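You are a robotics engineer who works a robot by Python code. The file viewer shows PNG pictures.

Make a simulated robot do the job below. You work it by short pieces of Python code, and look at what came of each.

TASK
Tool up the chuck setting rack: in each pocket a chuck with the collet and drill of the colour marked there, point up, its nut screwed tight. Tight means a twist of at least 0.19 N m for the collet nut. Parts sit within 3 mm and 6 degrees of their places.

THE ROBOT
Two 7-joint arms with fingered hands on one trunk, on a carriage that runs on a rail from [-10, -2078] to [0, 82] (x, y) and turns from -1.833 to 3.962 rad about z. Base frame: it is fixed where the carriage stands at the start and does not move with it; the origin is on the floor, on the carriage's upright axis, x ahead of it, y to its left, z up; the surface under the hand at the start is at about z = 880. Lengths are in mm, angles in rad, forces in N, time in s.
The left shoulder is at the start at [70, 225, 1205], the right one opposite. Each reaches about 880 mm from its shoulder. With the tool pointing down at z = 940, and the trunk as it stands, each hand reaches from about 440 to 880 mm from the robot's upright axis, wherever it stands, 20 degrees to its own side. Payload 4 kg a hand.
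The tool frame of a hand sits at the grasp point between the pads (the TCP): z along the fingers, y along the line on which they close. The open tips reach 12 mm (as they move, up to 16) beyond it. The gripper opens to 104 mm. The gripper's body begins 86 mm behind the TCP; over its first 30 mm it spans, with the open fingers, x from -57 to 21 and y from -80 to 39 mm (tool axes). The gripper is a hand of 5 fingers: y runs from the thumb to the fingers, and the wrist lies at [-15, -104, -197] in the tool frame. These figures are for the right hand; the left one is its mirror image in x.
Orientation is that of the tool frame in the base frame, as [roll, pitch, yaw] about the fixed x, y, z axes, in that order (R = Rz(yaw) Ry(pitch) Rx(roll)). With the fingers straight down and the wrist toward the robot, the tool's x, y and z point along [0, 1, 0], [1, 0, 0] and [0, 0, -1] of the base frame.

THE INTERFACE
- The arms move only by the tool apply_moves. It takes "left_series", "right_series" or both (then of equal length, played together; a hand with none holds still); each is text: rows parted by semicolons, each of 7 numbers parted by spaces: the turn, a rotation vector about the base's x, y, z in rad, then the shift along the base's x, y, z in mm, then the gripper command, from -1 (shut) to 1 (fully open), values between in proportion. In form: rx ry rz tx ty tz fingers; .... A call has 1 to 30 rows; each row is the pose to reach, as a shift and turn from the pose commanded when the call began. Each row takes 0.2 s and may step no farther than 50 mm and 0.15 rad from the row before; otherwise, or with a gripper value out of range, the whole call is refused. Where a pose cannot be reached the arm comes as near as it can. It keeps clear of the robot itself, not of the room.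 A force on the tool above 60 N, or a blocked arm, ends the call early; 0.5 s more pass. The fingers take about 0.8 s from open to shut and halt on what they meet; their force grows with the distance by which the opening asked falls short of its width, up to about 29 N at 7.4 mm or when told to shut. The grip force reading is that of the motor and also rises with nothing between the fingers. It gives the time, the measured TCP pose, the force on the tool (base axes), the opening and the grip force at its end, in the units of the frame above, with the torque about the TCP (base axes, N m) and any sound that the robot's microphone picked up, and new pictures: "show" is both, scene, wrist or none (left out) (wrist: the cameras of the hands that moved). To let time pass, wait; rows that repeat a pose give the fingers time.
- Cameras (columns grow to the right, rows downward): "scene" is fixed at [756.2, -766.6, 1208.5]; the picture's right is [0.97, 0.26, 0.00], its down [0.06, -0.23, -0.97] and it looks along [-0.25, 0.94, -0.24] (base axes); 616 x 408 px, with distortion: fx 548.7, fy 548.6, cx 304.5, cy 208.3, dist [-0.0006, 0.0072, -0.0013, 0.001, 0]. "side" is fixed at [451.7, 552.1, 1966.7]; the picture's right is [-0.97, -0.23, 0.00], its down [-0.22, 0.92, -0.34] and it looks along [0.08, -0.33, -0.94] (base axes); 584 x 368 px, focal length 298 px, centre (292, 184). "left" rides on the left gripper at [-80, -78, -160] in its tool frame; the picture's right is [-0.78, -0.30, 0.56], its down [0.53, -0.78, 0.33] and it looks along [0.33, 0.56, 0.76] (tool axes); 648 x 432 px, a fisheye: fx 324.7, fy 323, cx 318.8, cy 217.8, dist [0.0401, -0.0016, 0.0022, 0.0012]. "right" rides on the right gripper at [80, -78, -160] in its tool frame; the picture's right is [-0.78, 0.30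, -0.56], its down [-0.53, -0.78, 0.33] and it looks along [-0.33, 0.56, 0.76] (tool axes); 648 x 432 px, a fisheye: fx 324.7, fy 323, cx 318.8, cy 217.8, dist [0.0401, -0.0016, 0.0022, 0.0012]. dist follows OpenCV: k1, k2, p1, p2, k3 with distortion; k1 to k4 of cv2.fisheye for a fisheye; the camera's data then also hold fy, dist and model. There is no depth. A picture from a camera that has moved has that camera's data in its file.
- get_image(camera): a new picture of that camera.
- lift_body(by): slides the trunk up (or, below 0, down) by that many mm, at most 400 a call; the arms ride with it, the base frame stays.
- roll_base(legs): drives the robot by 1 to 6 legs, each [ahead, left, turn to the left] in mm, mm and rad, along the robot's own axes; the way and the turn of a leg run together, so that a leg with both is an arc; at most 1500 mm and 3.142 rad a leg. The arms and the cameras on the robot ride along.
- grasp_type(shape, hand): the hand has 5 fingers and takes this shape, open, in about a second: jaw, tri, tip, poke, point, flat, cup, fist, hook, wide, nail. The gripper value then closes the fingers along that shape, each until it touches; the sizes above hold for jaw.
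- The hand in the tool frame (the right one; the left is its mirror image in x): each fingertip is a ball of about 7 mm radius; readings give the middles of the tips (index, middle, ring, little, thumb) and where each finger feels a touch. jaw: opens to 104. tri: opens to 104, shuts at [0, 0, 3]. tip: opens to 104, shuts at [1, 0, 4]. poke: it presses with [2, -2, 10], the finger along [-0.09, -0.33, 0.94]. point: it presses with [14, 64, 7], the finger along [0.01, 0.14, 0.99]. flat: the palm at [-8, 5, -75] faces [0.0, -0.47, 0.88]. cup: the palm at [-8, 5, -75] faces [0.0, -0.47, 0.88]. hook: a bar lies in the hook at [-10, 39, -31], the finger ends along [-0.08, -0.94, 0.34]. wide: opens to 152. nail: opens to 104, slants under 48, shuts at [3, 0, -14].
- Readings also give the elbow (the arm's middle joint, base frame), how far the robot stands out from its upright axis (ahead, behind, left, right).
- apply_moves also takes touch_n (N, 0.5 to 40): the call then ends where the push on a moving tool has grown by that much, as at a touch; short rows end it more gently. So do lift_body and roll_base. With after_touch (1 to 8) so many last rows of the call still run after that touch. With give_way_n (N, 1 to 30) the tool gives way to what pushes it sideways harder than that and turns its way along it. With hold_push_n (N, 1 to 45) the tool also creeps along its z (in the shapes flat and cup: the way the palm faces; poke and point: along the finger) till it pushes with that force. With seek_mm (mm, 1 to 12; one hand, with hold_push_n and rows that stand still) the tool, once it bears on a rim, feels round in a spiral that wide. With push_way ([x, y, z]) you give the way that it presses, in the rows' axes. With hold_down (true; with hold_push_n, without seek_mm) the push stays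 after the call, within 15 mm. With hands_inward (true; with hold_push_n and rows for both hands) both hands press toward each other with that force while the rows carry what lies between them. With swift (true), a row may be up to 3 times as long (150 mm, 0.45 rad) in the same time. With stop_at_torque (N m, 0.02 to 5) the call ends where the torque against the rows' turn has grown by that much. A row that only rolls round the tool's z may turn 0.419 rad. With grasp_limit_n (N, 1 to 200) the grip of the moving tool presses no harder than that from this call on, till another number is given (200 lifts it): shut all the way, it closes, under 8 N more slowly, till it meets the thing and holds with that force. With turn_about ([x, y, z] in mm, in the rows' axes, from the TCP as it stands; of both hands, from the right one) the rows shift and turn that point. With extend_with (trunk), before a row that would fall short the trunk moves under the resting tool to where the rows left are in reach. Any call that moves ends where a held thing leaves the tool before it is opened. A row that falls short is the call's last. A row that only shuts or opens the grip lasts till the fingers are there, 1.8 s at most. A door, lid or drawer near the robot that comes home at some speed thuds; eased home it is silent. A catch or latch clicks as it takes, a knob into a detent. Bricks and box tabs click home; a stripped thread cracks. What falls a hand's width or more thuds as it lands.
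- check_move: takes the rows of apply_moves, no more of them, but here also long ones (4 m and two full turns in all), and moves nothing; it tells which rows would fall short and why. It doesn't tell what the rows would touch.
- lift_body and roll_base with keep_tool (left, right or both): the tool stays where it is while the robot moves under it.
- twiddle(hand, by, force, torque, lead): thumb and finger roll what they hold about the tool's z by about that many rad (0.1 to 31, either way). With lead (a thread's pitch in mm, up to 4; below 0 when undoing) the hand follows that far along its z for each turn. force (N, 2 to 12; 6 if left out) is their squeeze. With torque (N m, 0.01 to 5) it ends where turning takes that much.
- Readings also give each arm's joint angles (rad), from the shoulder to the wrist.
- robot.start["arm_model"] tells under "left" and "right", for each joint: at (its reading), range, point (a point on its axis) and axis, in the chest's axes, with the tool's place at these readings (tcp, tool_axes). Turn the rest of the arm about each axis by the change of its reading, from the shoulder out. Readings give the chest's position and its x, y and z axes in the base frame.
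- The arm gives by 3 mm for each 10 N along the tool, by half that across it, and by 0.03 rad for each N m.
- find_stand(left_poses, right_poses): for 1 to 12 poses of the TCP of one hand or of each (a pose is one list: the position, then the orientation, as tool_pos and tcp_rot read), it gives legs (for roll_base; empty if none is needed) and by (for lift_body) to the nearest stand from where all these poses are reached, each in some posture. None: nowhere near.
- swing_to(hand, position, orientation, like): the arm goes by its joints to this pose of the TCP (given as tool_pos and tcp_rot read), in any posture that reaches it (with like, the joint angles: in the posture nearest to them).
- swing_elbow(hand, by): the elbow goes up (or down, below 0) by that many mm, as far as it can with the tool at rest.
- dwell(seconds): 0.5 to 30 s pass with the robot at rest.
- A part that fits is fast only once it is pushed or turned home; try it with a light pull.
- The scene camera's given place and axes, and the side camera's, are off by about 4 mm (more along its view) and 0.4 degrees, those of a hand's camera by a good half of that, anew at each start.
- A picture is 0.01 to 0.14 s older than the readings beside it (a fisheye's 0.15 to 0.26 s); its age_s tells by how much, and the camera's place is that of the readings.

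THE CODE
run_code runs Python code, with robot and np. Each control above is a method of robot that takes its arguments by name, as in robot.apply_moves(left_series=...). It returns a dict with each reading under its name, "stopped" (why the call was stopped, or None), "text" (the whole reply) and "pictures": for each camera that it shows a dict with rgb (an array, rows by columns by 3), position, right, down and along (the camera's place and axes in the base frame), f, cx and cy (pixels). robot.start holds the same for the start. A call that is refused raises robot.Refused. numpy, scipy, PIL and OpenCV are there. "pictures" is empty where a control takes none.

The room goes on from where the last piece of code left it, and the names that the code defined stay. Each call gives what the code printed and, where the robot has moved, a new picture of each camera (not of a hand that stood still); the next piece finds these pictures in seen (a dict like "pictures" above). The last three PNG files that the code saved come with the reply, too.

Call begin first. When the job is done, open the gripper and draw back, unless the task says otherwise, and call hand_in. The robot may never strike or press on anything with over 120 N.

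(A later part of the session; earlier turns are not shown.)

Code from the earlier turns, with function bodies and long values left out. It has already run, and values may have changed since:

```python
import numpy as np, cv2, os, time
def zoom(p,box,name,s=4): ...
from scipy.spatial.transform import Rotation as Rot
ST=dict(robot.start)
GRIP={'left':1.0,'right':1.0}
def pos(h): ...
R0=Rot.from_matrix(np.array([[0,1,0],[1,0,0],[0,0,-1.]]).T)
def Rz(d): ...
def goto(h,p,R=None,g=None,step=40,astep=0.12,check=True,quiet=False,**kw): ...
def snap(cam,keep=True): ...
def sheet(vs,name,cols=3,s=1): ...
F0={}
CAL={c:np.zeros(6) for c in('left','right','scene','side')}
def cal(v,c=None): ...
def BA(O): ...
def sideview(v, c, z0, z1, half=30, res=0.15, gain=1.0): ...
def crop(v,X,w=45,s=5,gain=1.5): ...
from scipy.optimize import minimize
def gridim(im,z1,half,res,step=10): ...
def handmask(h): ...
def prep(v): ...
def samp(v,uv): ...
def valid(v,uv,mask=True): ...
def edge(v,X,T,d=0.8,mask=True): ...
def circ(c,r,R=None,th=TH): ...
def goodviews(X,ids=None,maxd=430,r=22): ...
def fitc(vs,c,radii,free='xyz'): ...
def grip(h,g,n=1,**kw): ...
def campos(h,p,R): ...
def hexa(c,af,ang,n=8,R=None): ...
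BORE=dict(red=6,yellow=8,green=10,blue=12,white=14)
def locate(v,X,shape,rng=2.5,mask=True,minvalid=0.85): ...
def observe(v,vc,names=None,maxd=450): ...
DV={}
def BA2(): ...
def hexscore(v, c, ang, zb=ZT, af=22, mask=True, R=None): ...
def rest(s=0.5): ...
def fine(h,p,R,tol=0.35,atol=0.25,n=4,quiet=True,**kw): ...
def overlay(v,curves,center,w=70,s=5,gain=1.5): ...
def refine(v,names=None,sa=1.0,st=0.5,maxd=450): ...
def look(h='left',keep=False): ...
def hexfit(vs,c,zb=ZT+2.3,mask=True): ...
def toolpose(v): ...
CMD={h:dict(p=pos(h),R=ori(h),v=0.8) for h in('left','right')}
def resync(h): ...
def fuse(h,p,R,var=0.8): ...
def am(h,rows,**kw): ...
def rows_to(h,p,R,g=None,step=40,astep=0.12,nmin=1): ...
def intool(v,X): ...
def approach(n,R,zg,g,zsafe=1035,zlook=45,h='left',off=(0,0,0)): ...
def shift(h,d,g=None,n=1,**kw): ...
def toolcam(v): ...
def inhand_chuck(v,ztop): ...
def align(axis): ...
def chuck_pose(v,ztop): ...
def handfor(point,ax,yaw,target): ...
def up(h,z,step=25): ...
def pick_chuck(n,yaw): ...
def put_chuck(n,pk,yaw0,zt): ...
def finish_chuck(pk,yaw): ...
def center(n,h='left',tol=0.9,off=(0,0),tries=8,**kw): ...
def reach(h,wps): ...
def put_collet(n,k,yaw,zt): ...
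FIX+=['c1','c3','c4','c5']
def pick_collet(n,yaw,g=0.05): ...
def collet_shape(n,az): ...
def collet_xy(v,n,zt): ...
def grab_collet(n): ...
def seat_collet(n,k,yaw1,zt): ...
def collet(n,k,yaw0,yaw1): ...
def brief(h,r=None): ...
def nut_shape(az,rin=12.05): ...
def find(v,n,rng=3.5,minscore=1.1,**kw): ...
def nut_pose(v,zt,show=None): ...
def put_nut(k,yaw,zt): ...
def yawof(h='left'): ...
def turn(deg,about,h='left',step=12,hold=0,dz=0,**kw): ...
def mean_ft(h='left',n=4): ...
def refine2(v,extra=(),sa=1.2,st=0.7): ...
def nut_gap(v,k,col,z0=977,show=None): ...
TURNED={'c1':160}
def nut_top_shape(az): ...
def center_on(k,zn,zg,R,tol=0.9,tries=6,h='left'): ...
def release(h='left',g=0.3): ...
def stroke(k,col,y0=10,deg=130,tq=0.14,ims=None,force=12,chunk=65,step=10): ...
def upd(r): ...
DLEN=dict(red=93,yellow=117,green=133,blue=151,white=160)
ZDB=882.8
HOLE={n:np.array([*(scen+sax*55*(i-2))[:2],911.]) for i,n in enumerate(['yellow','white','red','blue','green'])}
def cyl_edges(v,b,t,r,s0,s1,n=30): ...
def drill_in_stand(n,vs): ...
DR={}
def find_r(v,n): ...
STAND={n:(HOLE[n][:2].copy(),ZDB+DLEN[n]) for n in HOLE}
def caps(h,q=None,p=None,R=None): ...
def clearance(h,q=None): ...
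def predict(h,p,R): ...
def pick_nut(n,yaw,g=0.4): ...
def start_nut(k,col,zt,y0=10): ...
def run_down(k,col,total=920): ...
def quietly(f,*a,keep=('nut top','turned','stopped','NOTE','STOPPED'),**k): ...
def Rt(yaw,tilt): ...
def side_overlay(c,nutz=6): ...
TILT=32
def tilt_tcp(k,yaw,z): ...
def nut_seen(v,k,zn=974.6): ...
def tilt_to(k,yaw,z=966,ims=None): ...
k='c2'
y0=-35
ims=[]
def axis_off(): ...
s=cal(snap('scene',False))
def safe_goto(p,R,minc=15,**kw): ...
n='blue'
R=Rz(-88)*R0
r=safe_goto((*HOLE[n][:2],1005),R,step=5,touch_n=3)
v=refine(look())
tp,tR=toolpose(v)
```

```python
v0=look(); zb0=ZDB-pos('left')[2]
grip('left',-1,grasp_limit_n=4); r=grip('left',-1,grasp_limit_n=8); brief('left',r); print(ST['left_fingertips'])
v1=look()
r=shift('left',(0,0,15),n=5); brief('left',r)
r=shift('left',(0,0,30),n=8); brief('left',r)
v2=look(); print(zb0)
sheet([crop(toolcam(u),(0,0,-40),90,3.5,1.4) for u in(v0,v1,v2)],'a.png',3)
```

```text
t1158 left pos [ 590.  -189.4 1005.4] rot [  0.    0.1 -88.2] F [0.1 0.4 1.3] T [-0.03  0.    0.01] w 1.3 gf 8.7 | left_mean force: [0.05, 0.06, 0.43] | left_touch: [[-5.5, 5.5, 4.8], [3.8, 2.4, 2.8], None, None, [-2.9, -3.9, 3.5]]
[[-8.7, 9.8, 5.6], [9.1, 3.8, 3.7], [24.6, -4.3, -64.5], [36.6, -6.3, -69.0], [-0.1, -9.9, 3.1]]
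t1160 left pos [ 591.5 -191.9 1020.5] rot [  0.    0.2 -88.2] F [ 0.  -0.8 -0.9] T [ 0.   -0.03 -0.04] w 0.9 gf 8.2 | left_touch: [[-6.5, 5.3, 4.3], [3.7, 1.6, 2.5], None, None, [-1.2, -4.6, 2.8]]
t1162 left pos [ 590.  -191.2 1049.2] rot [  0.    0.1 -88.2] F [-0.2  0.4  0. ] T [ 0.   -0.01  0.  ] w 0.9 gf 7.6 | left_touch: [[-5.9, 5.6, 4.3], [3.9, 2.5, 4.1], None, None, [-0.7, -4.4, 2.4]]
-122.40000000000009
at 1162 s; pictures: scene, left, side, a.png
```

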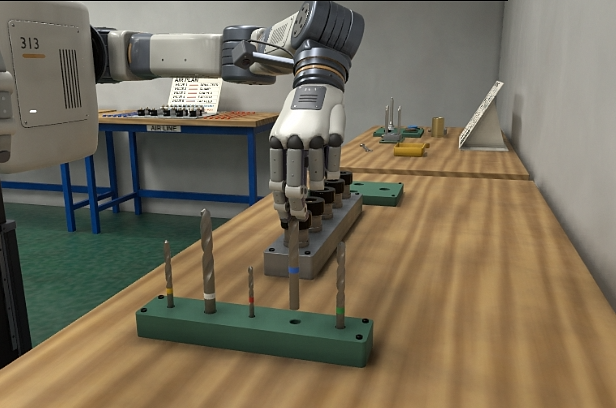

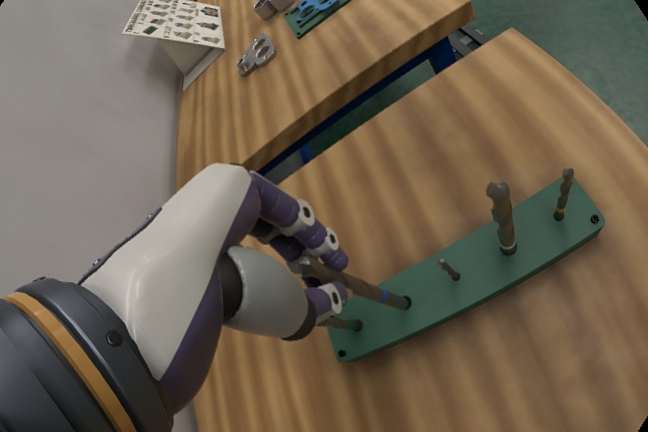

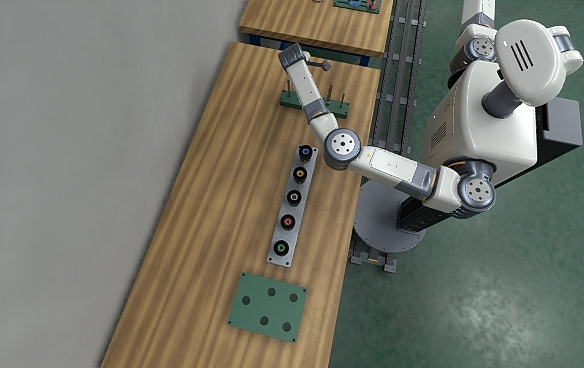

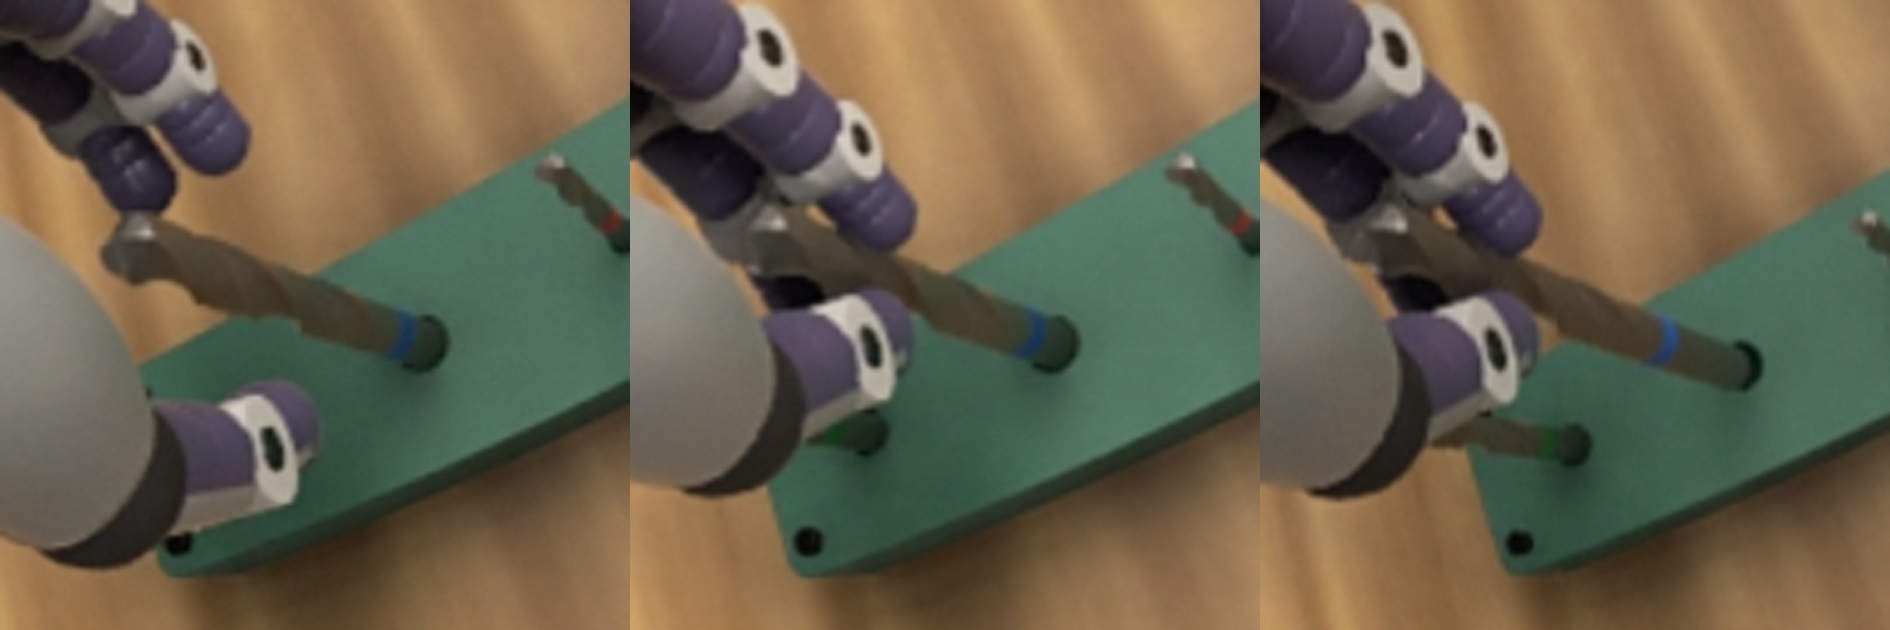

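```python
def ring(v,b,ax,s,r,span=70,n=9):
    C=b+ax*s; u=v['position']-C; u-=ax*(u@ax); u/=np.linalg.norm(u); w=np.cross(ax,u); th=np.radians(np.linspace(-span,span,n))
    return C+r*(np.outer(np.cos(th),u)+np.outer(np.sin(th),w)),np.outer(-np.sin(th),u)+np.outer(np.cos(th),w)
vv=refine(v0); b,t=DR['blue']; ax=(t-b)/np.linalg.norm(t-b)
ss=np.arange(40,62,.5); pr=[edge(vv,*ring(vv,b,ax,s,6),d=.6,mask=False).mean() for s in ss]; print([(float(s),round(float(p),2)) for s,p in zip(ss,pr) if p>1.1])
shift('left',(0,0,85),n=5)
R=Rz(-60)*R0
safe_goto((*F0['c1'][:2],1130),R,step=20)
v=refine(look()); s=cal(snap('scene',False)); print(ST['left_fingertips'],ST['left_grip_width'])
sheet([crop(v,pos('left')+[0,0,-70],80,4,1.4),crop(s,pos('left')+[0,0,-70],64,5,1.4)],'a.png',2)
```

```text
[]
t1167 left pos [ 516.4   70.  1129.6] rot [ -0.1  -0.  -60.1] F [-0.7  0.1 -0.8] T [ 0.01 -0.02  0.02] w 1.6 gf 8.6 | left_touch: [[-5.8, 5.7, 4.0], [3.2, 2.7, 3.8], None, None, [-1.3, -4.0, 3.3]]
   clearance predicted (219, 'wrist', 'blue') now (354, 'wrist', 'white')
[[-8.8, 8.4, 3.9], [8.8, 3.7, 3.8], [26.7, -3.8, -65.4], [37.3, -5.7, -70.1], [-0.1, -9.9, 3.1]] 1.6
at 1167 s; pictures: scene, left, side, a.png
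```

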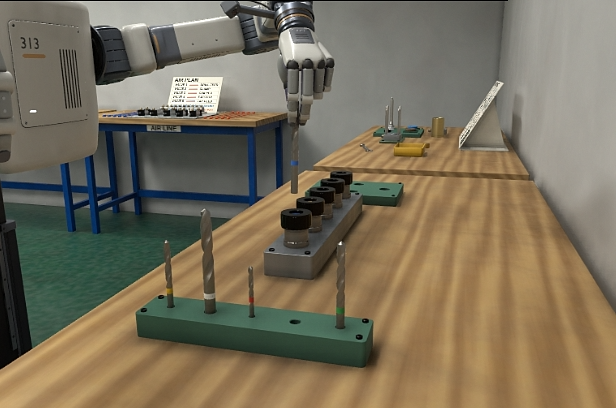

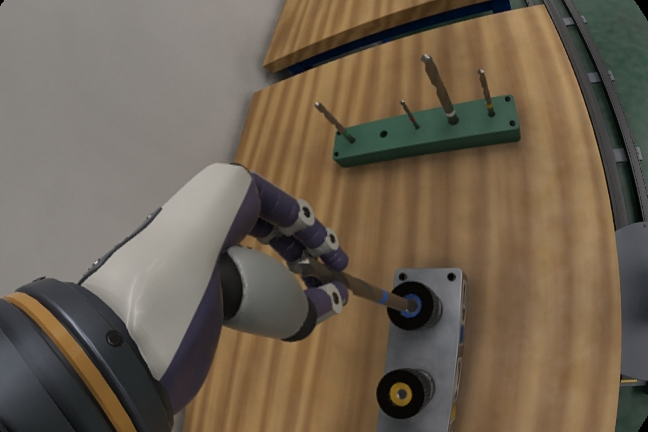

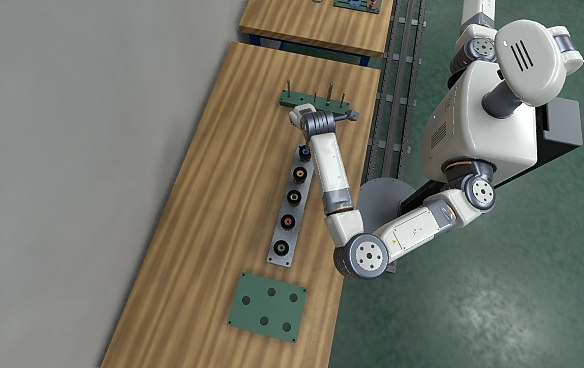

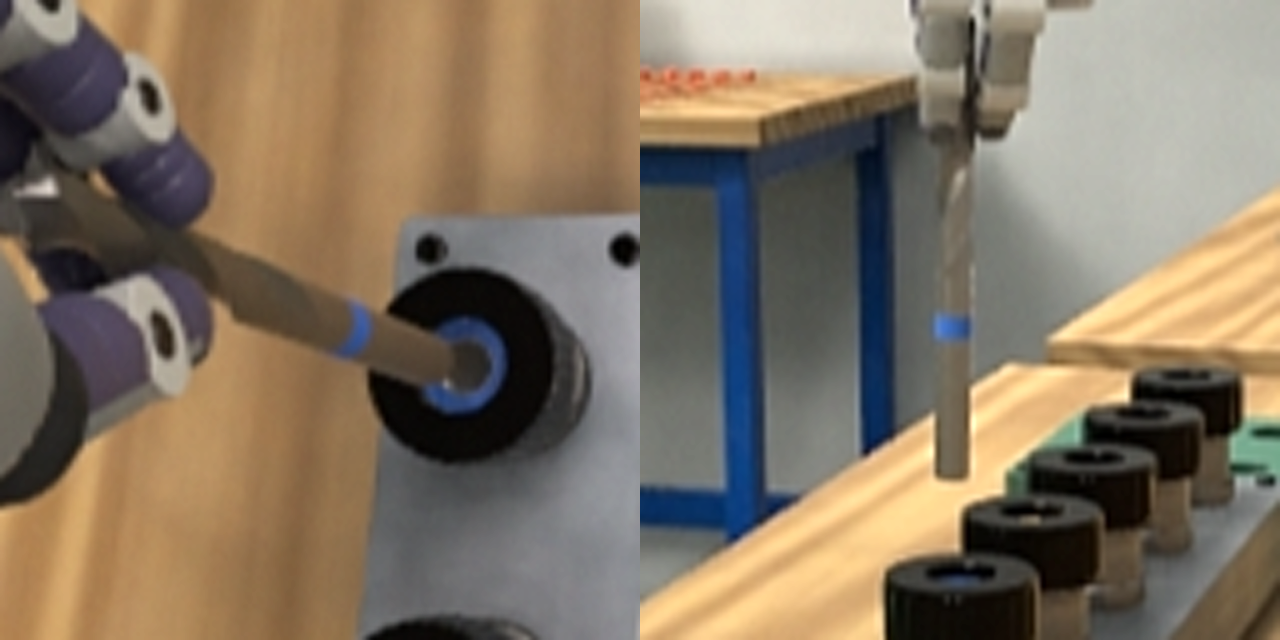

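```python
FIXS=[n for n in FIX if n[0] in 'rsg']; FIX=list(FIXS)
def scene():
    raw=snap('scene',False); s=cal(raw,CAL['scene']+DV[2]); s['raw']=raw; return s
BAND=[46.5,54.]
def drill_curves(v,b,ax,n,Lb):
    r=BORE[n]/2; t=b+ax*100
    return [cyl_edges(v,b,t,r,2,min(62,Lb-20),18),cyl_edges(v,b,t,r*0.95,min(62,Lb-20),Lb-19,8),ring(v,b,ax,0.3,r*0.97),ring(v,b,ax,BAND[0],r),ring(v,b,ax,BAND[1],r)]
def fit_drill(vs,n,tp,tR,Lb,pinch=(0,0,0),init=None,ims=None,W=(1,.3,.35,.35,.35)):
    """Lb: length below the TCP. Returns lower end and axis in the base frame"""
    P0=tp+tR.apply(pinch)
    def un(x):
        P=P0+[x[2],x[3],0]; bxy=P0[:2]+x[:2]; L=Lb+x[4]; dz=np.sqrt(max(L*L-((bxy-P[:2])**2).sum(),1)); b=np.array([*bxy,P[2]-dz]); return b,(P-b)/L
    def f(x,d):
        b,ax=un(x); s=0
        for v in vs:
            s+=sum(w*edge(v,*c,d=d,mask=False).mean() for w,c in zip(W,drill_curves(v,b,ax,n,Lb)))
        return -s+0.02*(x[2]**2+x[3]**2)+0.03*x[4]**2
    g=np.arange(-9,9.1,1.5); c0=np.zeros(2) if init is None else np.array(init)
    cand=sorted([(f(np.array([c0[0]+a,c0[1]+b_,0,0,0]),1.2),a,b_) for a in g for b_ in g])[:3]; best=None
    for _,a,b_ in cand:
        x=np.array([c0[0]+a,c0[1]+b_,0,0,0.])
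        for d in(1.0,0.7): o=minimize(f,x,args=(d,),method='Nelder-Mead',options=dict(initial_simplex=np.vstack([x,x+np.eye(5)*.7]),xatol=.04,fatol=2e-4)); x=o.x
        if best is None or o.fun<best[0]: best=(o.fun,x)
    b,ax=un(best[1]); print('  drill: end-TCP',b-tp,'tilt',np.degrees(ax[:2]),'pinch',best[1][2:],'score %.2f'%-best[0])
    if ims is not None:
        for v in vs: ims.append(overlay(v,[c[0][::2] for c in drill_curves(v,b,ax,n,Lb)],b+ax*45,60 if v['cam']!='scene' else 50,5 if v['cam']!='scene' else 6,1.4))
    return b,ax
s=scene(); tp,tR=toolpose(v); print(v['n'],tp)
ims=[]; b,ax=fit_drill([v,s],'blue',tp,tR,122.4,ims=ims); print(b-F0['blue'])
ss=np.arange(40,62,.5)
for u in(v,s):
    pr=np.array([edge(u,*ring(u,b,ax,x,6),d=.6,mask=False).mean() for x in ss]); print([(float(ss[i]),round(float(pr[i]),2)) for i in range(1,len(ss)-1) if pr[i]>pr[i-1] and pr[i]>pr[i+1]])
fit_drill([v],'blue',tp,tR,122.4)
sheet(ims,'a.png',2)
```

```text
6 [ 516.19   70.08 1129.46]
  drill: end-TCP [  -3.35    2.13 -122.32] tilt [ 1.31 -1.53] pinch [-0.55 -1.13 -0.  ] score 6.67
[-3.57  2.28 38.26]
[(46.5, 1.27), (55.5, 1.17)]
[(47.5, 1.3), (54.5, 1.11), (61.0, 0.49)]
  drill: end-TCP [  -4.23    2.19 -121.97] tilt [ 2.21 -1.55] pinch [ 0.48 -1.11 -0.3 ] score 3.21
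at 1167 s; pictures: a.png
```

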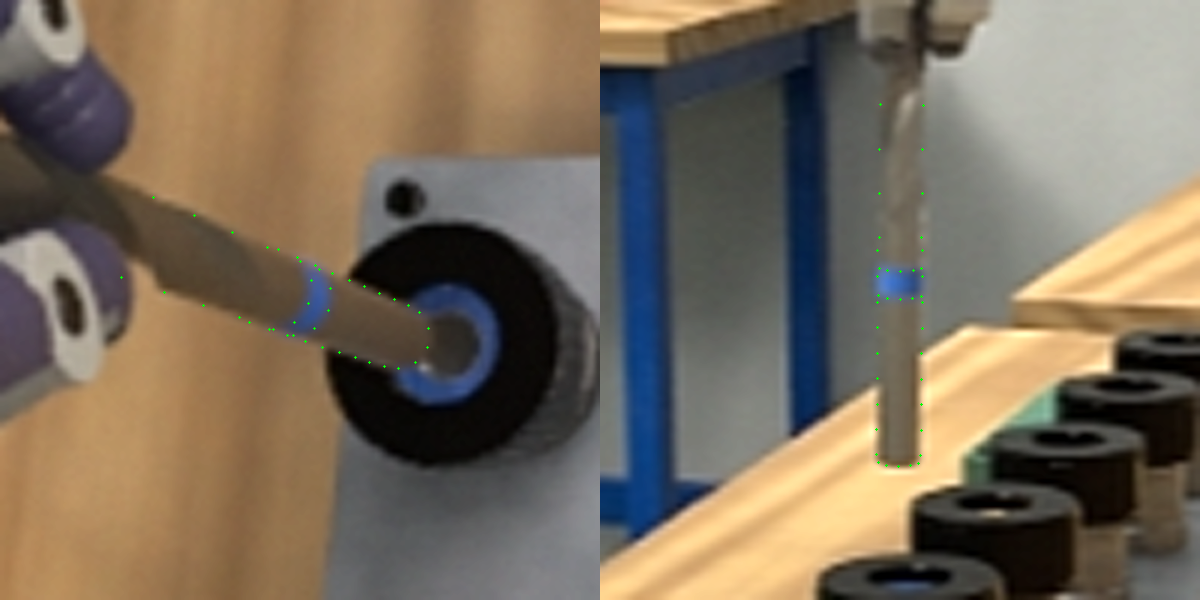

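```python
BAND=[47.,55.]
def aim(b,ax,tp,target,rot=True):
    """hand pose that puts the drill's end on target, upright"""
    Q=align(ax) if rot else Rot.identity()
    return np.array(target,float)-Q.apply(b-tp),Q*CMD['left']['R']
def measure(n,Lb,ims=None,init=None,pinch=(0,0,0)):
    v=refine(look()); s=scene(); tp,tR=toolpose(v)
    b,ax=fit_drill([v,s],n,tp,tR,Lb,ims=ims,init=init,pinch=pinch); fuse('left',tp,tR,0.6); return v,tp,b,ax
fuse('left',tp,tR,0.6)
p,R=aim(b,ax,tp,F0['blue']+[0,0,11]); goto('left',p,R,step=10,check=False)
ims=[]; v,tp,b,ax=measure('blue',122.4,ims); print(v['n'],'end-bore',b-F0['blue'],'nut',nut_seen(v,'c1',974.1)[0])
sheet(ims,'a.png',2)
```

```text
t1168 left pos [ 517.4   70.2 1101.9] rot [  0.2  -2.  -60. ] F [-0.7 -0.4 -0.5] T [0.02 0.02 0.01] w 1.6 gf 7.7 | left_touch: [[-6.9, 5.3, 4.0], [3.9, 1.5, 3.7], None, None, [-0.8, -3.8, 2.5]]
  drill: end-TCP [  -1.7    -0.76 -123.27] tilt [ 0.5  -0.06] pinch [-0.62 -0.89  0.88] score 6.96
5 end-bore [-0.16 -0.24 10.31] nut (array([516.12,  69.64, 974.1 ]), np.float64(1.7294832468032837))
at 1169 s; pictures: scene, left, side, a.png
```

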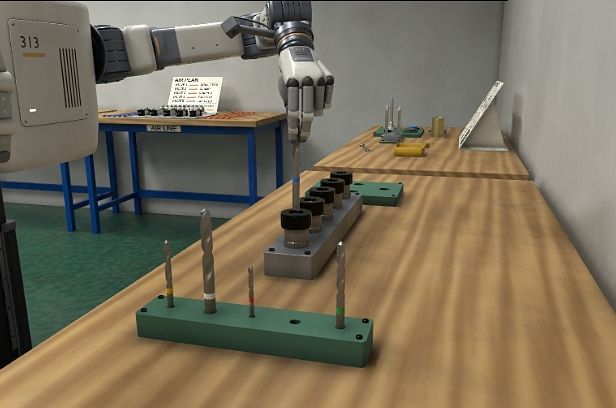

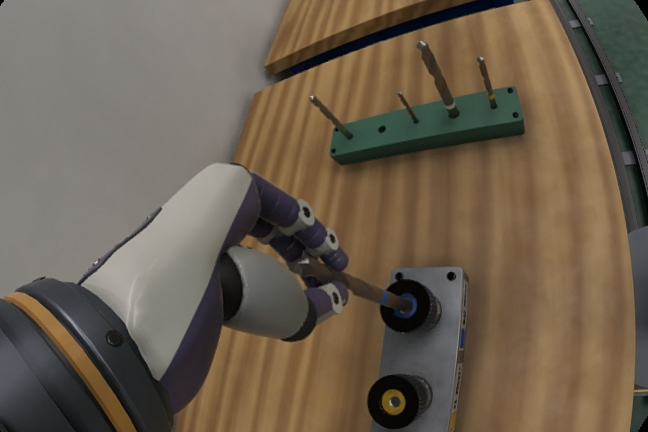

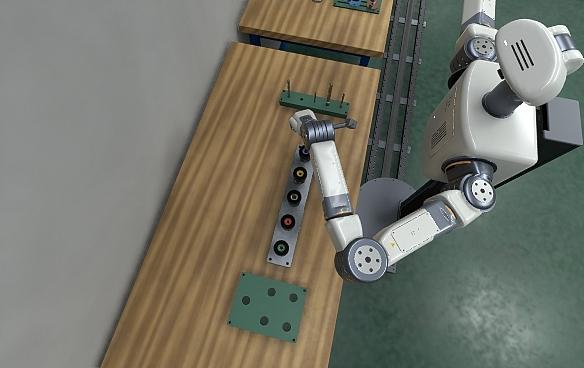

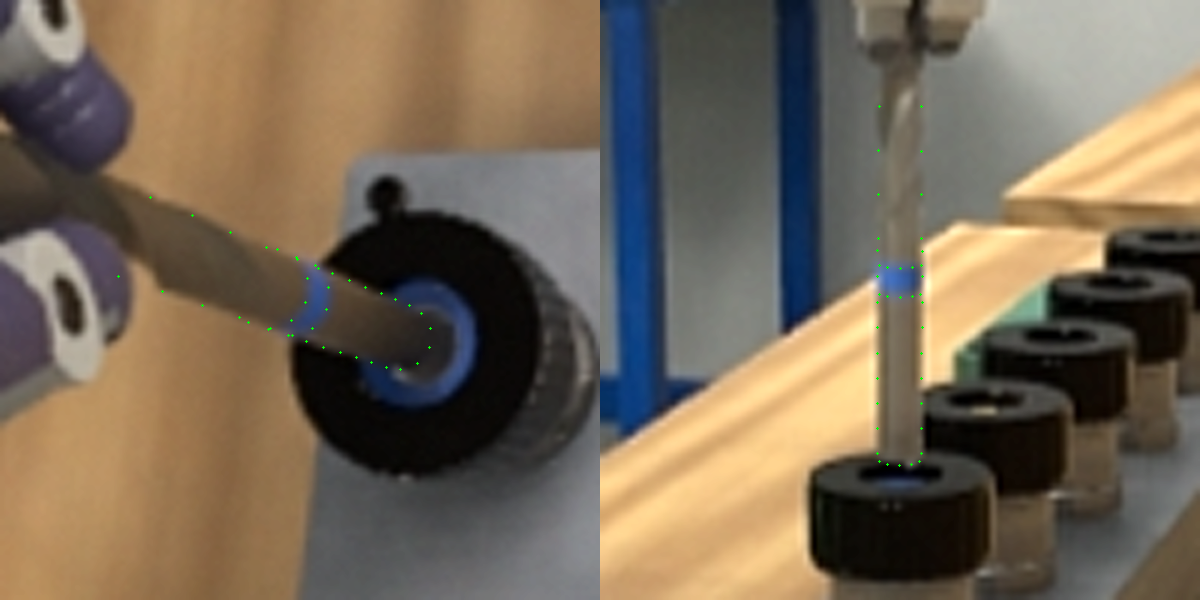

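```python
Lb=tp[2]-b[2]
p,R=aim(b,ax,tp,F0['blue']+[-0.15,-0.15,-12],rot=False); r=goto('left',p,R,step=2,touch_n=3,check=False); print('depth',F0['blue'][2]-(pos('left')[2]-Lb))
if not r['stopped']:
    r=shift('left',(0,0,-34),n=14,touch_n=3.5); brief('left',r); print('depth',F0['blue'][2]-(pos('left')[2]-Lb))
s=scene(); sheet([gridim(sideview(s,F0['c1'],940,1100,half=40,res=.2,gain=1.4),1100,40,.2)],'a.png',1)
```

```text
t1172 left pos [ 519.5   71.8 1081.2] rot [  0.2  -2.  -60. ] F [-0.2 -0.4 -1.1] T [ 0.01 -0.03  0.01] w 0.3 gf 8.7 | left_touch: [[-6.0, 5.6, 4.0], [3.7, 2.6, 4.2], None, None, [-1.3, -3.5, 3.5]]
depth 10.954392272128416
t1175 left pos [ 518.    70.8 1051.4] rot [  0.2  -2.  -60. ] F [-0.3  0.6 -0.1] T [0. 0. 0.] w 1.3 gf 8.2 STOPPED: stopped in row 14 (left hand): the force on the tool changed by as much as was asked; the commanded pose now l | left_touch: [[-6.7, 6.1, 4.0], [3.6, 2.1, 4.3], None, None, [-1.2, -4.4, 3.3]]
depth 40.75439227212837
at 1175 s; pictures: scene, left, side, a.png
```

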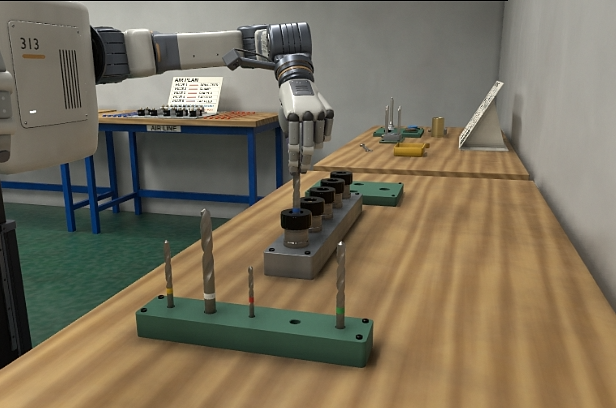

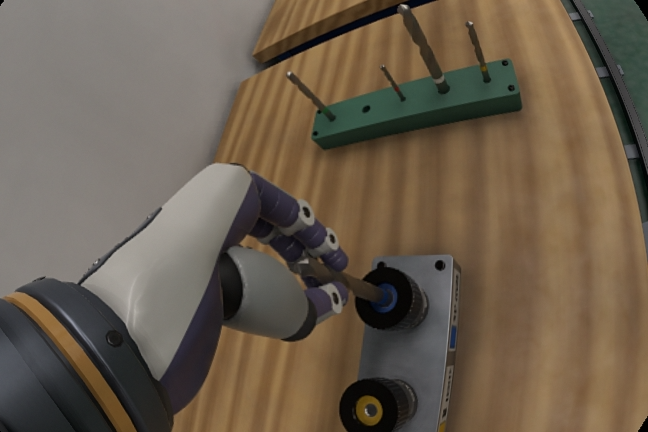

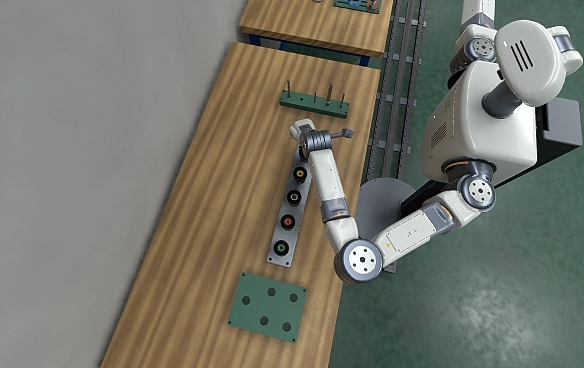

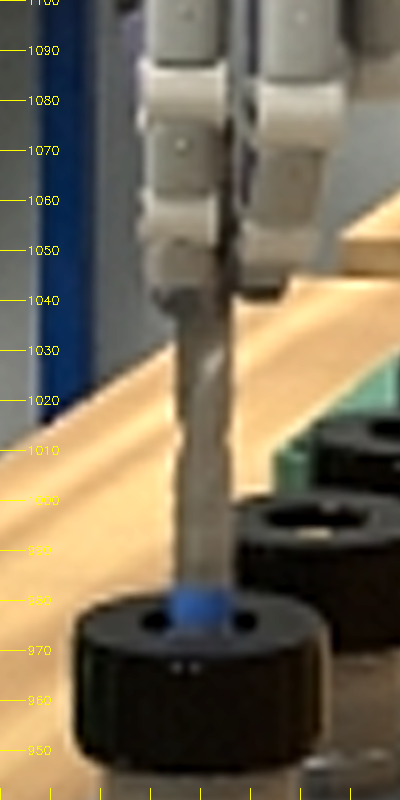

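```python
release(g=-0.25); shift('left',(0,0,65),n=5)
ZB=928.6
def stand_drill(n,k): STAND[n]=(F0[k][:2].copy(),ZB+DLEN[n])
stand_drill('blue','c1')
def tilt_down(k,n,y0=-35,ims=None):
    zt=STAND[n][1]; R=Rt(y0,TILT); zh=max(zt+35,CMD['left']['p'][2])
    safe_goto(tilt_tcp(k,y0,zh),R,g=0.25,quiet=True)
    r=safe_goto(tilt_tcp(k,y0,966),R,step=6,touch_n=3,minc=10)
    if r['stopped']: raise RuntimeError('touch on the way down')
    tilt_to(k,y0,ims=ims)
ims=[]; tilt_down('c1','blue',ims=ims)
s=scene(); ims.append(crop(s,F0['c1']+[0,0,60],82,4)); sheet(ims,'a.png',2)
```

```text
clearance predicted (143, 'wrist', 'blue') now (145, 'wrist', 'blue')
t1187 left pos [518.1  73.1 966. ] rot [-32.    0.1 -35. ] F [0.1 0.1 0.2] T [0.01 0.02 0.01] w 64.0 gf 0.0
   clearance predicted (67, 'wrist', 'blue') now (68, 'wrist', 'blue')
  off [ 0.01 -2.82] 1.72  off [-1.95  2.06] 1.67  off [-1.  -1.8] 1.7  off [0.57 1.33] 1.6
at 1191 s; pictures: scene, left, side, a.png
```

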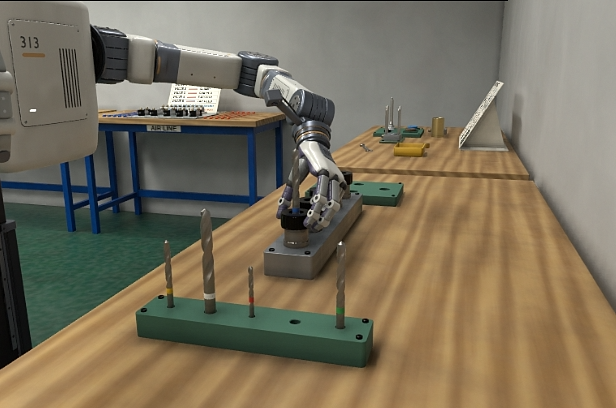

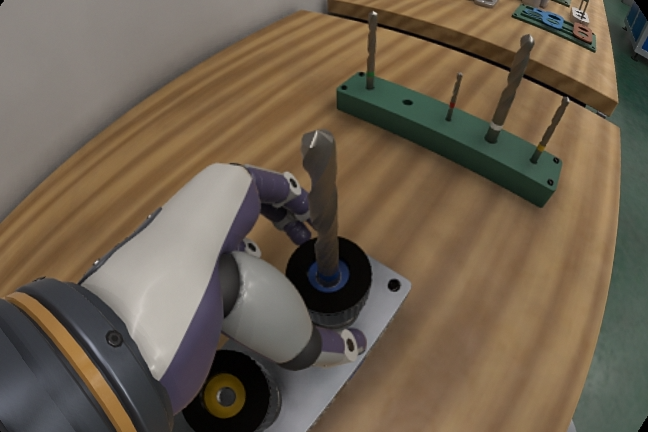

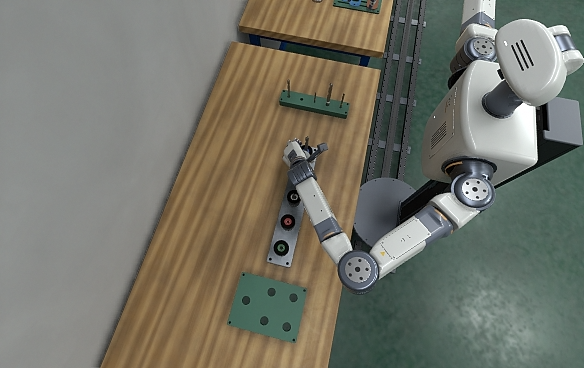

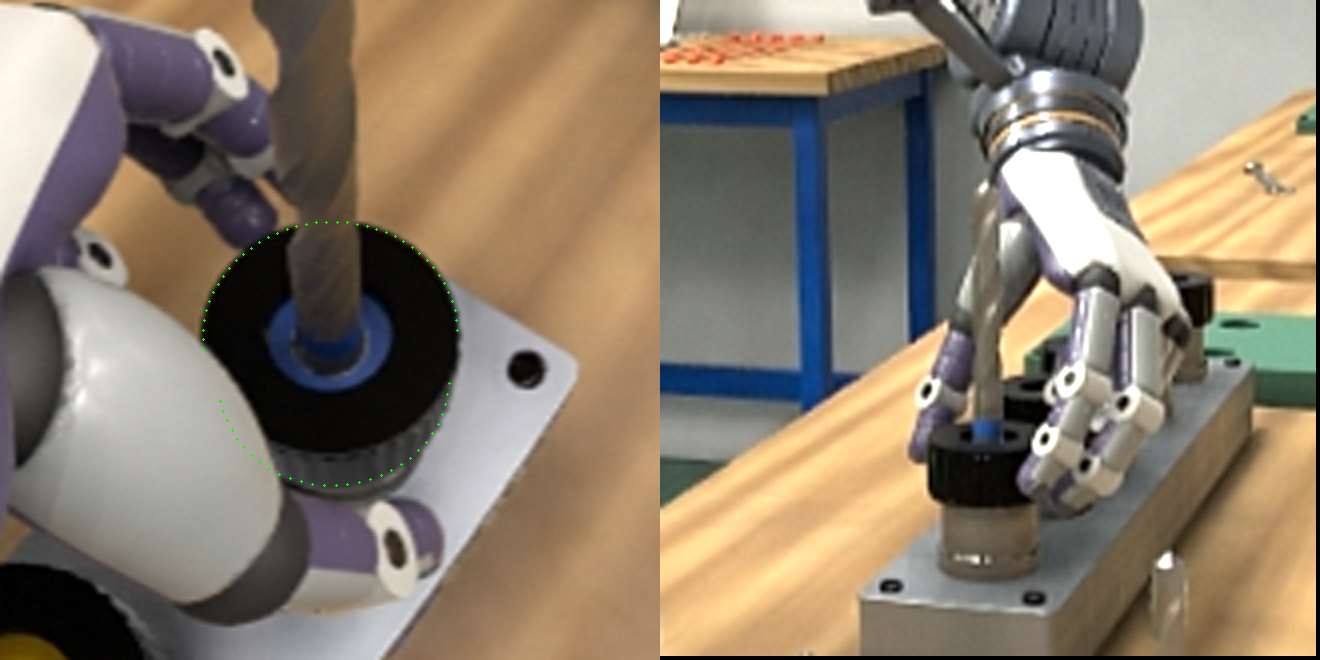

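```python
def twist(k,n=4):
    F,T=mean_ft(n=n); r=(F0[k]-pos('left'))/1000; return T[2]-(r[0]*F[1]-r[1]*F[0]),F
def creep_tight(k,goal=0.30,ymin=-108,maxsteps=25):
    hist=[]
    for i in range(maxsteps):
        if yawof()<ymin: return False,hist
        t0=hist[-1][1] if hist else 0
        r=turn(-1.0 if t0>0.2 else -1.5,axis_off(),step=1.5,hold=1); t,F=twist(k); hist.append((round(float(yawof()),1),round(float(t),3))); 
        print('   yaw %.1f twist %.3f F %s %s'%(yawof(),t,F,r['stopped'] or ''))
        if t>=goal: return True,hist
        if i>=5 and max(h[1] for h in hist[-4:])<0.085: return None,hist
    return False,hist
grip('left',-1,grasp_limit_n=6); r=grip('left',-1,grasp_limit_n=16); brief('left',r); print(twist('c1'))
r=turn(-65,axis_off(),step=2.5,stop_at_torque=0.11); brief('left',r)
ok,h=creep_tight('c1'); print(ok)
```

```text
t1193 left pos [517.2  70.3 966.5] rot [-32.    0.1 -35. ] F [-0.3 -1.4 -0.7] T [-0.01  0.   -0.01] w 41.0 gf 15.9 | left_mean force: [0.11, -0.62, -0.12] | left_touch: [[-7.1, 23.6, 3.0], [8.4, 22.4, 4.5], None, None, [0.5, -24.6, 2.7]]
(np.float64(-0.027951196086285535), array([-0.07, -0.69, -0.01]))
t1200 left pos [516.4  69.2 967. ] rot [-31.9   0.3 -71.7] F [-0.9 -1.   0.5] T [ 0.02 -0.03  0.07] w 40.3 gf 15.6 STOPPED: stopped in row 16 (left hand): the torque grew by the amount asked; the commanded pose is now the measured one | left_touch: [[-8.6, 23.4, 2.4], [9.1, 23.1, 4.0], None, None, [1.3, -25.7, 2.0]]
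   yaw -73.3 twist 0.095 F [-0.26 -0.84 -0.1 ] 
   yaw -74.5 twist 0.122 F [-0.06 -0.91 -0.01] 
   yaw -76.1 twist 0.130 F [-2.15 -1.36  0.02] 
   yaw -77.3 twist 0.162 F [-0.77 -0.9  -0.01] 
   yaw -79.0 twist 0.163 F [-2.14 -1.43 -0.11] 
   yaw -80.4 twist 0.197 F [-2.32 -1.47  0.  ] 
   yaw -81.9 twist 0.229 F [-1.13 -0.67 -0.05] 
   yaw -83.0 twist 0.224 F [-2.65 -1.04 -0.07] 
   yaw -84.0 twist 0.256 F [-1.25 -0.71  0.05] 
   yaw -84.8 twist 0.244 F [-0.83 -1.02  0.18] 
   yaw -85.9 twist 0.271 F [-2.79 -1.11  0.15] 
   yaw -86.9 twist 0.263 F [-0.9  -0.72  0.07] 
   yaw -87.7 twist 0.282 F [-2.79 -0.98 -0.17] 
   yaw -88.7 twist 0.299 F [-2.53 -0.92  0.1 ] 
   yaw -89.8 twist 0.304 F [-2.65 -0.46 -0.06] 
True
at 1239 s; pictures: scene, left, side
```

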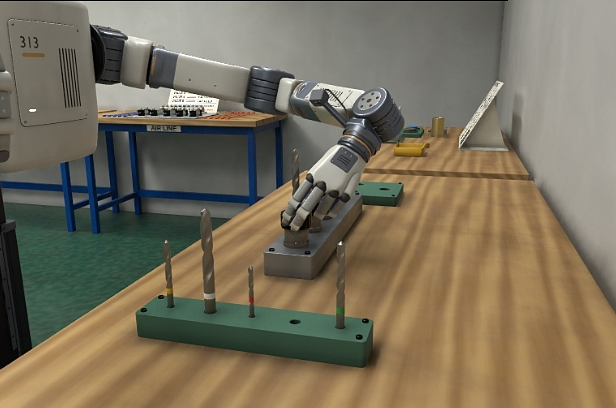

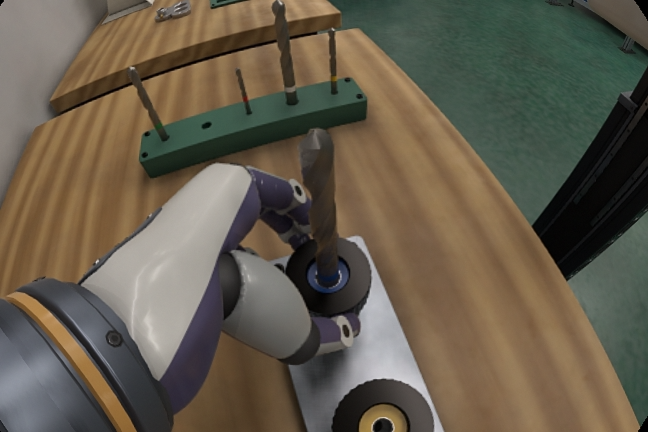

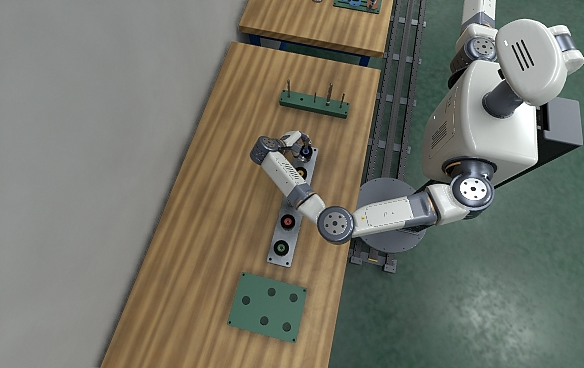

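```python
TIGHT={'c1':0.304}
def tilt_up(n):
    release(g=0.25); y=yawof(); k=[kk for kk in('c1','c2','c3','c4','c5') if np.allclose(F0[kk][:2],STAND[n][0])][0]
    r=goto('left',tilt_tcp(k,y,max(STAND[n][1]+40,1120)),Rt(y,TILT),step=6,touch_n=4); assert not r['stopped']
tilt_up('blue')
safe_goto((560,60,1140),Rz(-70)*R0)
upd(robot.grasp_type(shape='tip',hand='left')); GRIP['left']=1.0; grip('left',-0.4); print(ST['left_fingertips'],ST['left_grip_width'])
for tl in(-25,-15):
    print(reach('left',[((*HOLE['yellow'][:2],z),Rt(-90,tl)) for z in(1120,986,1130)]+[((*F0['c2'][:2],z),Rt(-90,tl)) for z in(1130,1030)]))
s=scene(); sheet([gridim(sideview(s,pos('left'),1110,1270,half=90,res=.2,gain=1.4),130,90,.2)],'a.png',1)
```

```text
t1248 left pos [ 517.2   69.8 1120.4] rot [-32.2   0.3 -90.2] F [ 0.2  1.1 -0.1] T [ 0.   -0.02 -0.01] w 67.0 gf 0.0
t1249 left pos [ 560.2   60.4 1140.7] rot [ -0.3  -0.1 -70.3] F [ 0.3  0.1 -0.2] T [0.   0.03 0.  ] w 67.0 gf 0.2
   clearance predicted (151, 'wrist', 'blue') now (169, 'wrist', 'blue')
[[-0.7, 18.4, 2.6], [9.8, -4.1, -47.6], [24.8, -6.6, -56.5], [35.8, -8.4, -62.3], [0.2, -20.3, 2.1]] 28.9
every row is in reach
every row is in reach
at 1252 s; pictures: scene, left, side, a.png
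```

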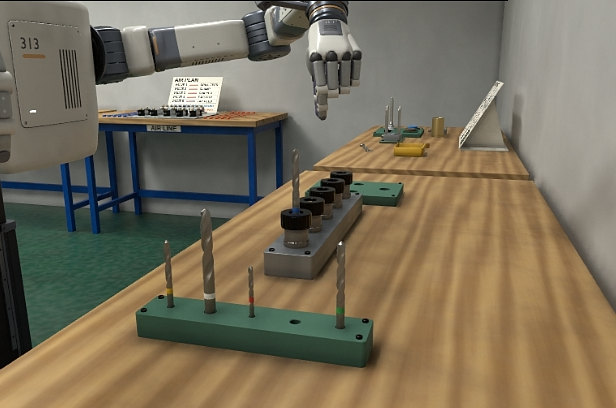

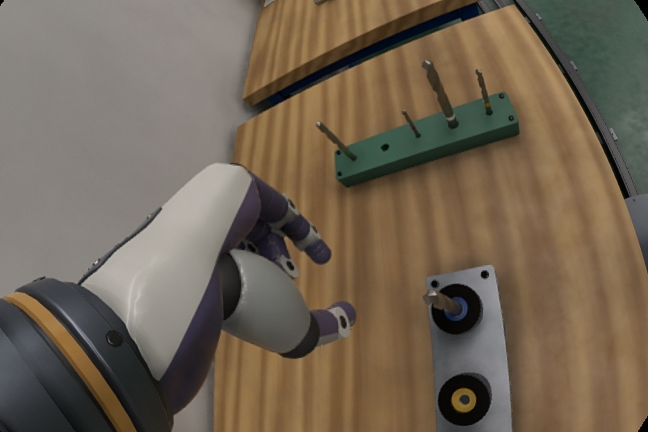

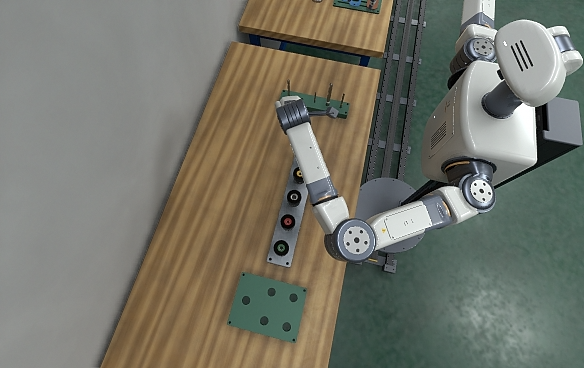

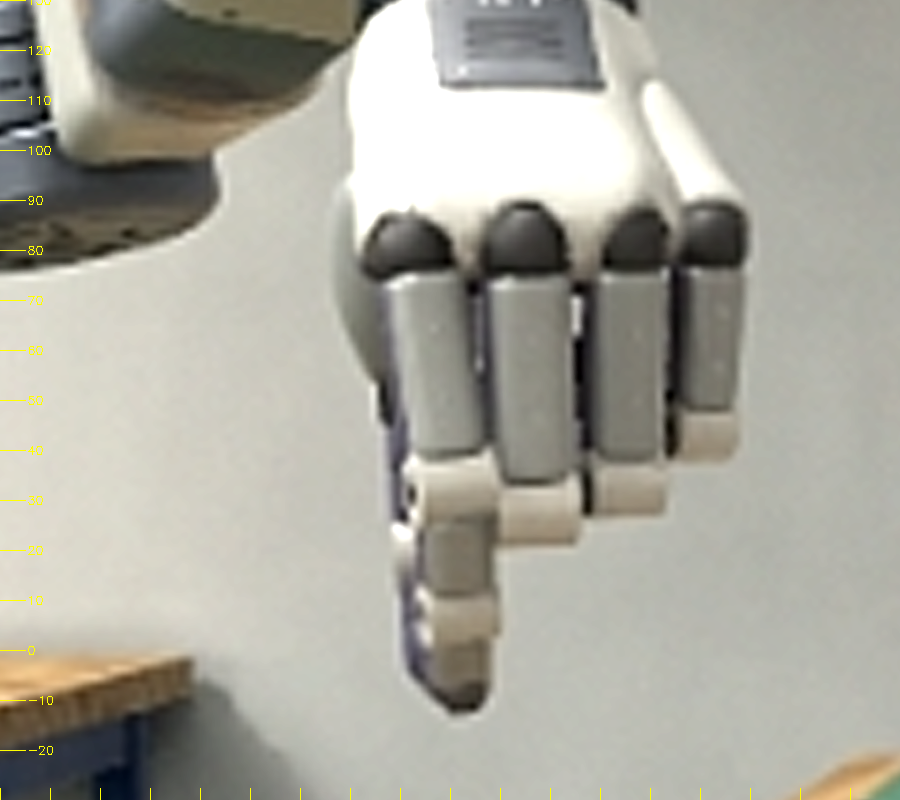

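```python
def drill_xy(v,n,zs=(31,None)):
    """sideways error of the standing drill in one view, and the refined view"""
    b,t=DR[n]; d=v['position']-b; u=np.array([-d[1],d[0],0]); u/=np.linalg.norm(u); o=np.arange(-3,3.01,.1)
    sc_=[edge(v,*cyl_edges(v,b+u*x,t+u*x,BORE[n]/2*0.98,31,DLEN[n]-4),d=.7,mask=False).mean() for x in o]; return u*o[int(np.argmax(sc_))],max(sc_)
def refine_stand(v):
    """refine on screws, the stand's empty holes and the bands"""
    return refine(v,sa=1.2,st=0.7)
def hole_off(v,n):
    # the dark ring where the drill enters the stand, far side hidden: use the near arc
    d=v['position']-HOLE[n]; az=np.arctan2(d[1],d[0])
    r=locate(v,HOLE[n],[circ((0,0,0),BORE[n]/2+1.2,th=az+np.radians(np.linspace(-100,100,30)))],rng=3,mask=False)
    return None if r is None else (r[0]-HOLE[n],r[1])
def go_drill(n,R,zp,g,pz=3.5,ims=None):
    off=R.apply([0,0,pz]); P=lambda z:np.array([*DR[n][1][:2],z])-off
    ztip=ZDB+DLEN[n]
    safe_goto(P(max(1110,ztip+60)),R,g=g,quiet=True)
    r=safe_goto(P(ztip+25),R,step=8,touch_n=3,quiet=True); assert not r['stopped']
    v=refine(look()); tp,tR=toolpose(v); print('n',v['n'],'hand off',tp-P(ztip+25)); fuse('left',tp,tR,0.5)
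    r=safe_goto(P(zp),R,step=4,touch_n=3,quiet=True); assert not r['stopped']
    for i in range(6):
        v=refine(look()); tp,tR=toolpose(v); e=P(zp)-tp; de,sc_=drill_xy(v,n); e[:2]+=de[:2]; et=R.inv().apply(e*[1,1,0])
        print('  n',v['n'],'err',e,'drill side',de[:2],round(sc_,2),'hole',hole_off(v,n))
        if abs(et[0])<0.6+0.08*i and abs(et[1])<1.5 or i==5: break
        shift('left',e*[0.45,0.45,0.3])
    if ims is not None:
        ims.append(overlay(v,[cyl_edges(v,*DR[n],BORE[n]/2,31,DLEN[n]-3,14)[0]],(*HOLE[n][:2],zp-20),80,4,1.4))
        s=scene(); ims.append(crop(s,(*HOLE[n][:2],zp),80,4,1.3))
    return tp
safe_goto((500,-80,1140),Rt(-90,-25),quiet=True)
ims=[]; tp=go_drill('yellow',Rt(-90,-25),985,-0.4,ims=ims); sheet(ims,'a.png',2)
```

```text
clearance predicted (156, 'wrist', 'blue') now (172, 'wrist', 'blue')
   clearance predicted (177, 'wrist', 'blue') now (194, 'wrist', 'white')
   clearance predicted (127, 'wrist', 'white') now (128, 'wrist', 'white')
n 2 hand off [-0.39 -0.45 -0.68]
   clearance predicted (102, 'wrist', 'white') now (100, 'wrist', 'white')
  n 3 err [0.48 0.1  0.93] drill side [0.29 0.53] 1.22 hole (array([ 0.16, -0.16,  0.  ]), np.float64(1.3822208642959595))
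at 1262 s; pictures: scene, left, side, a.png
```

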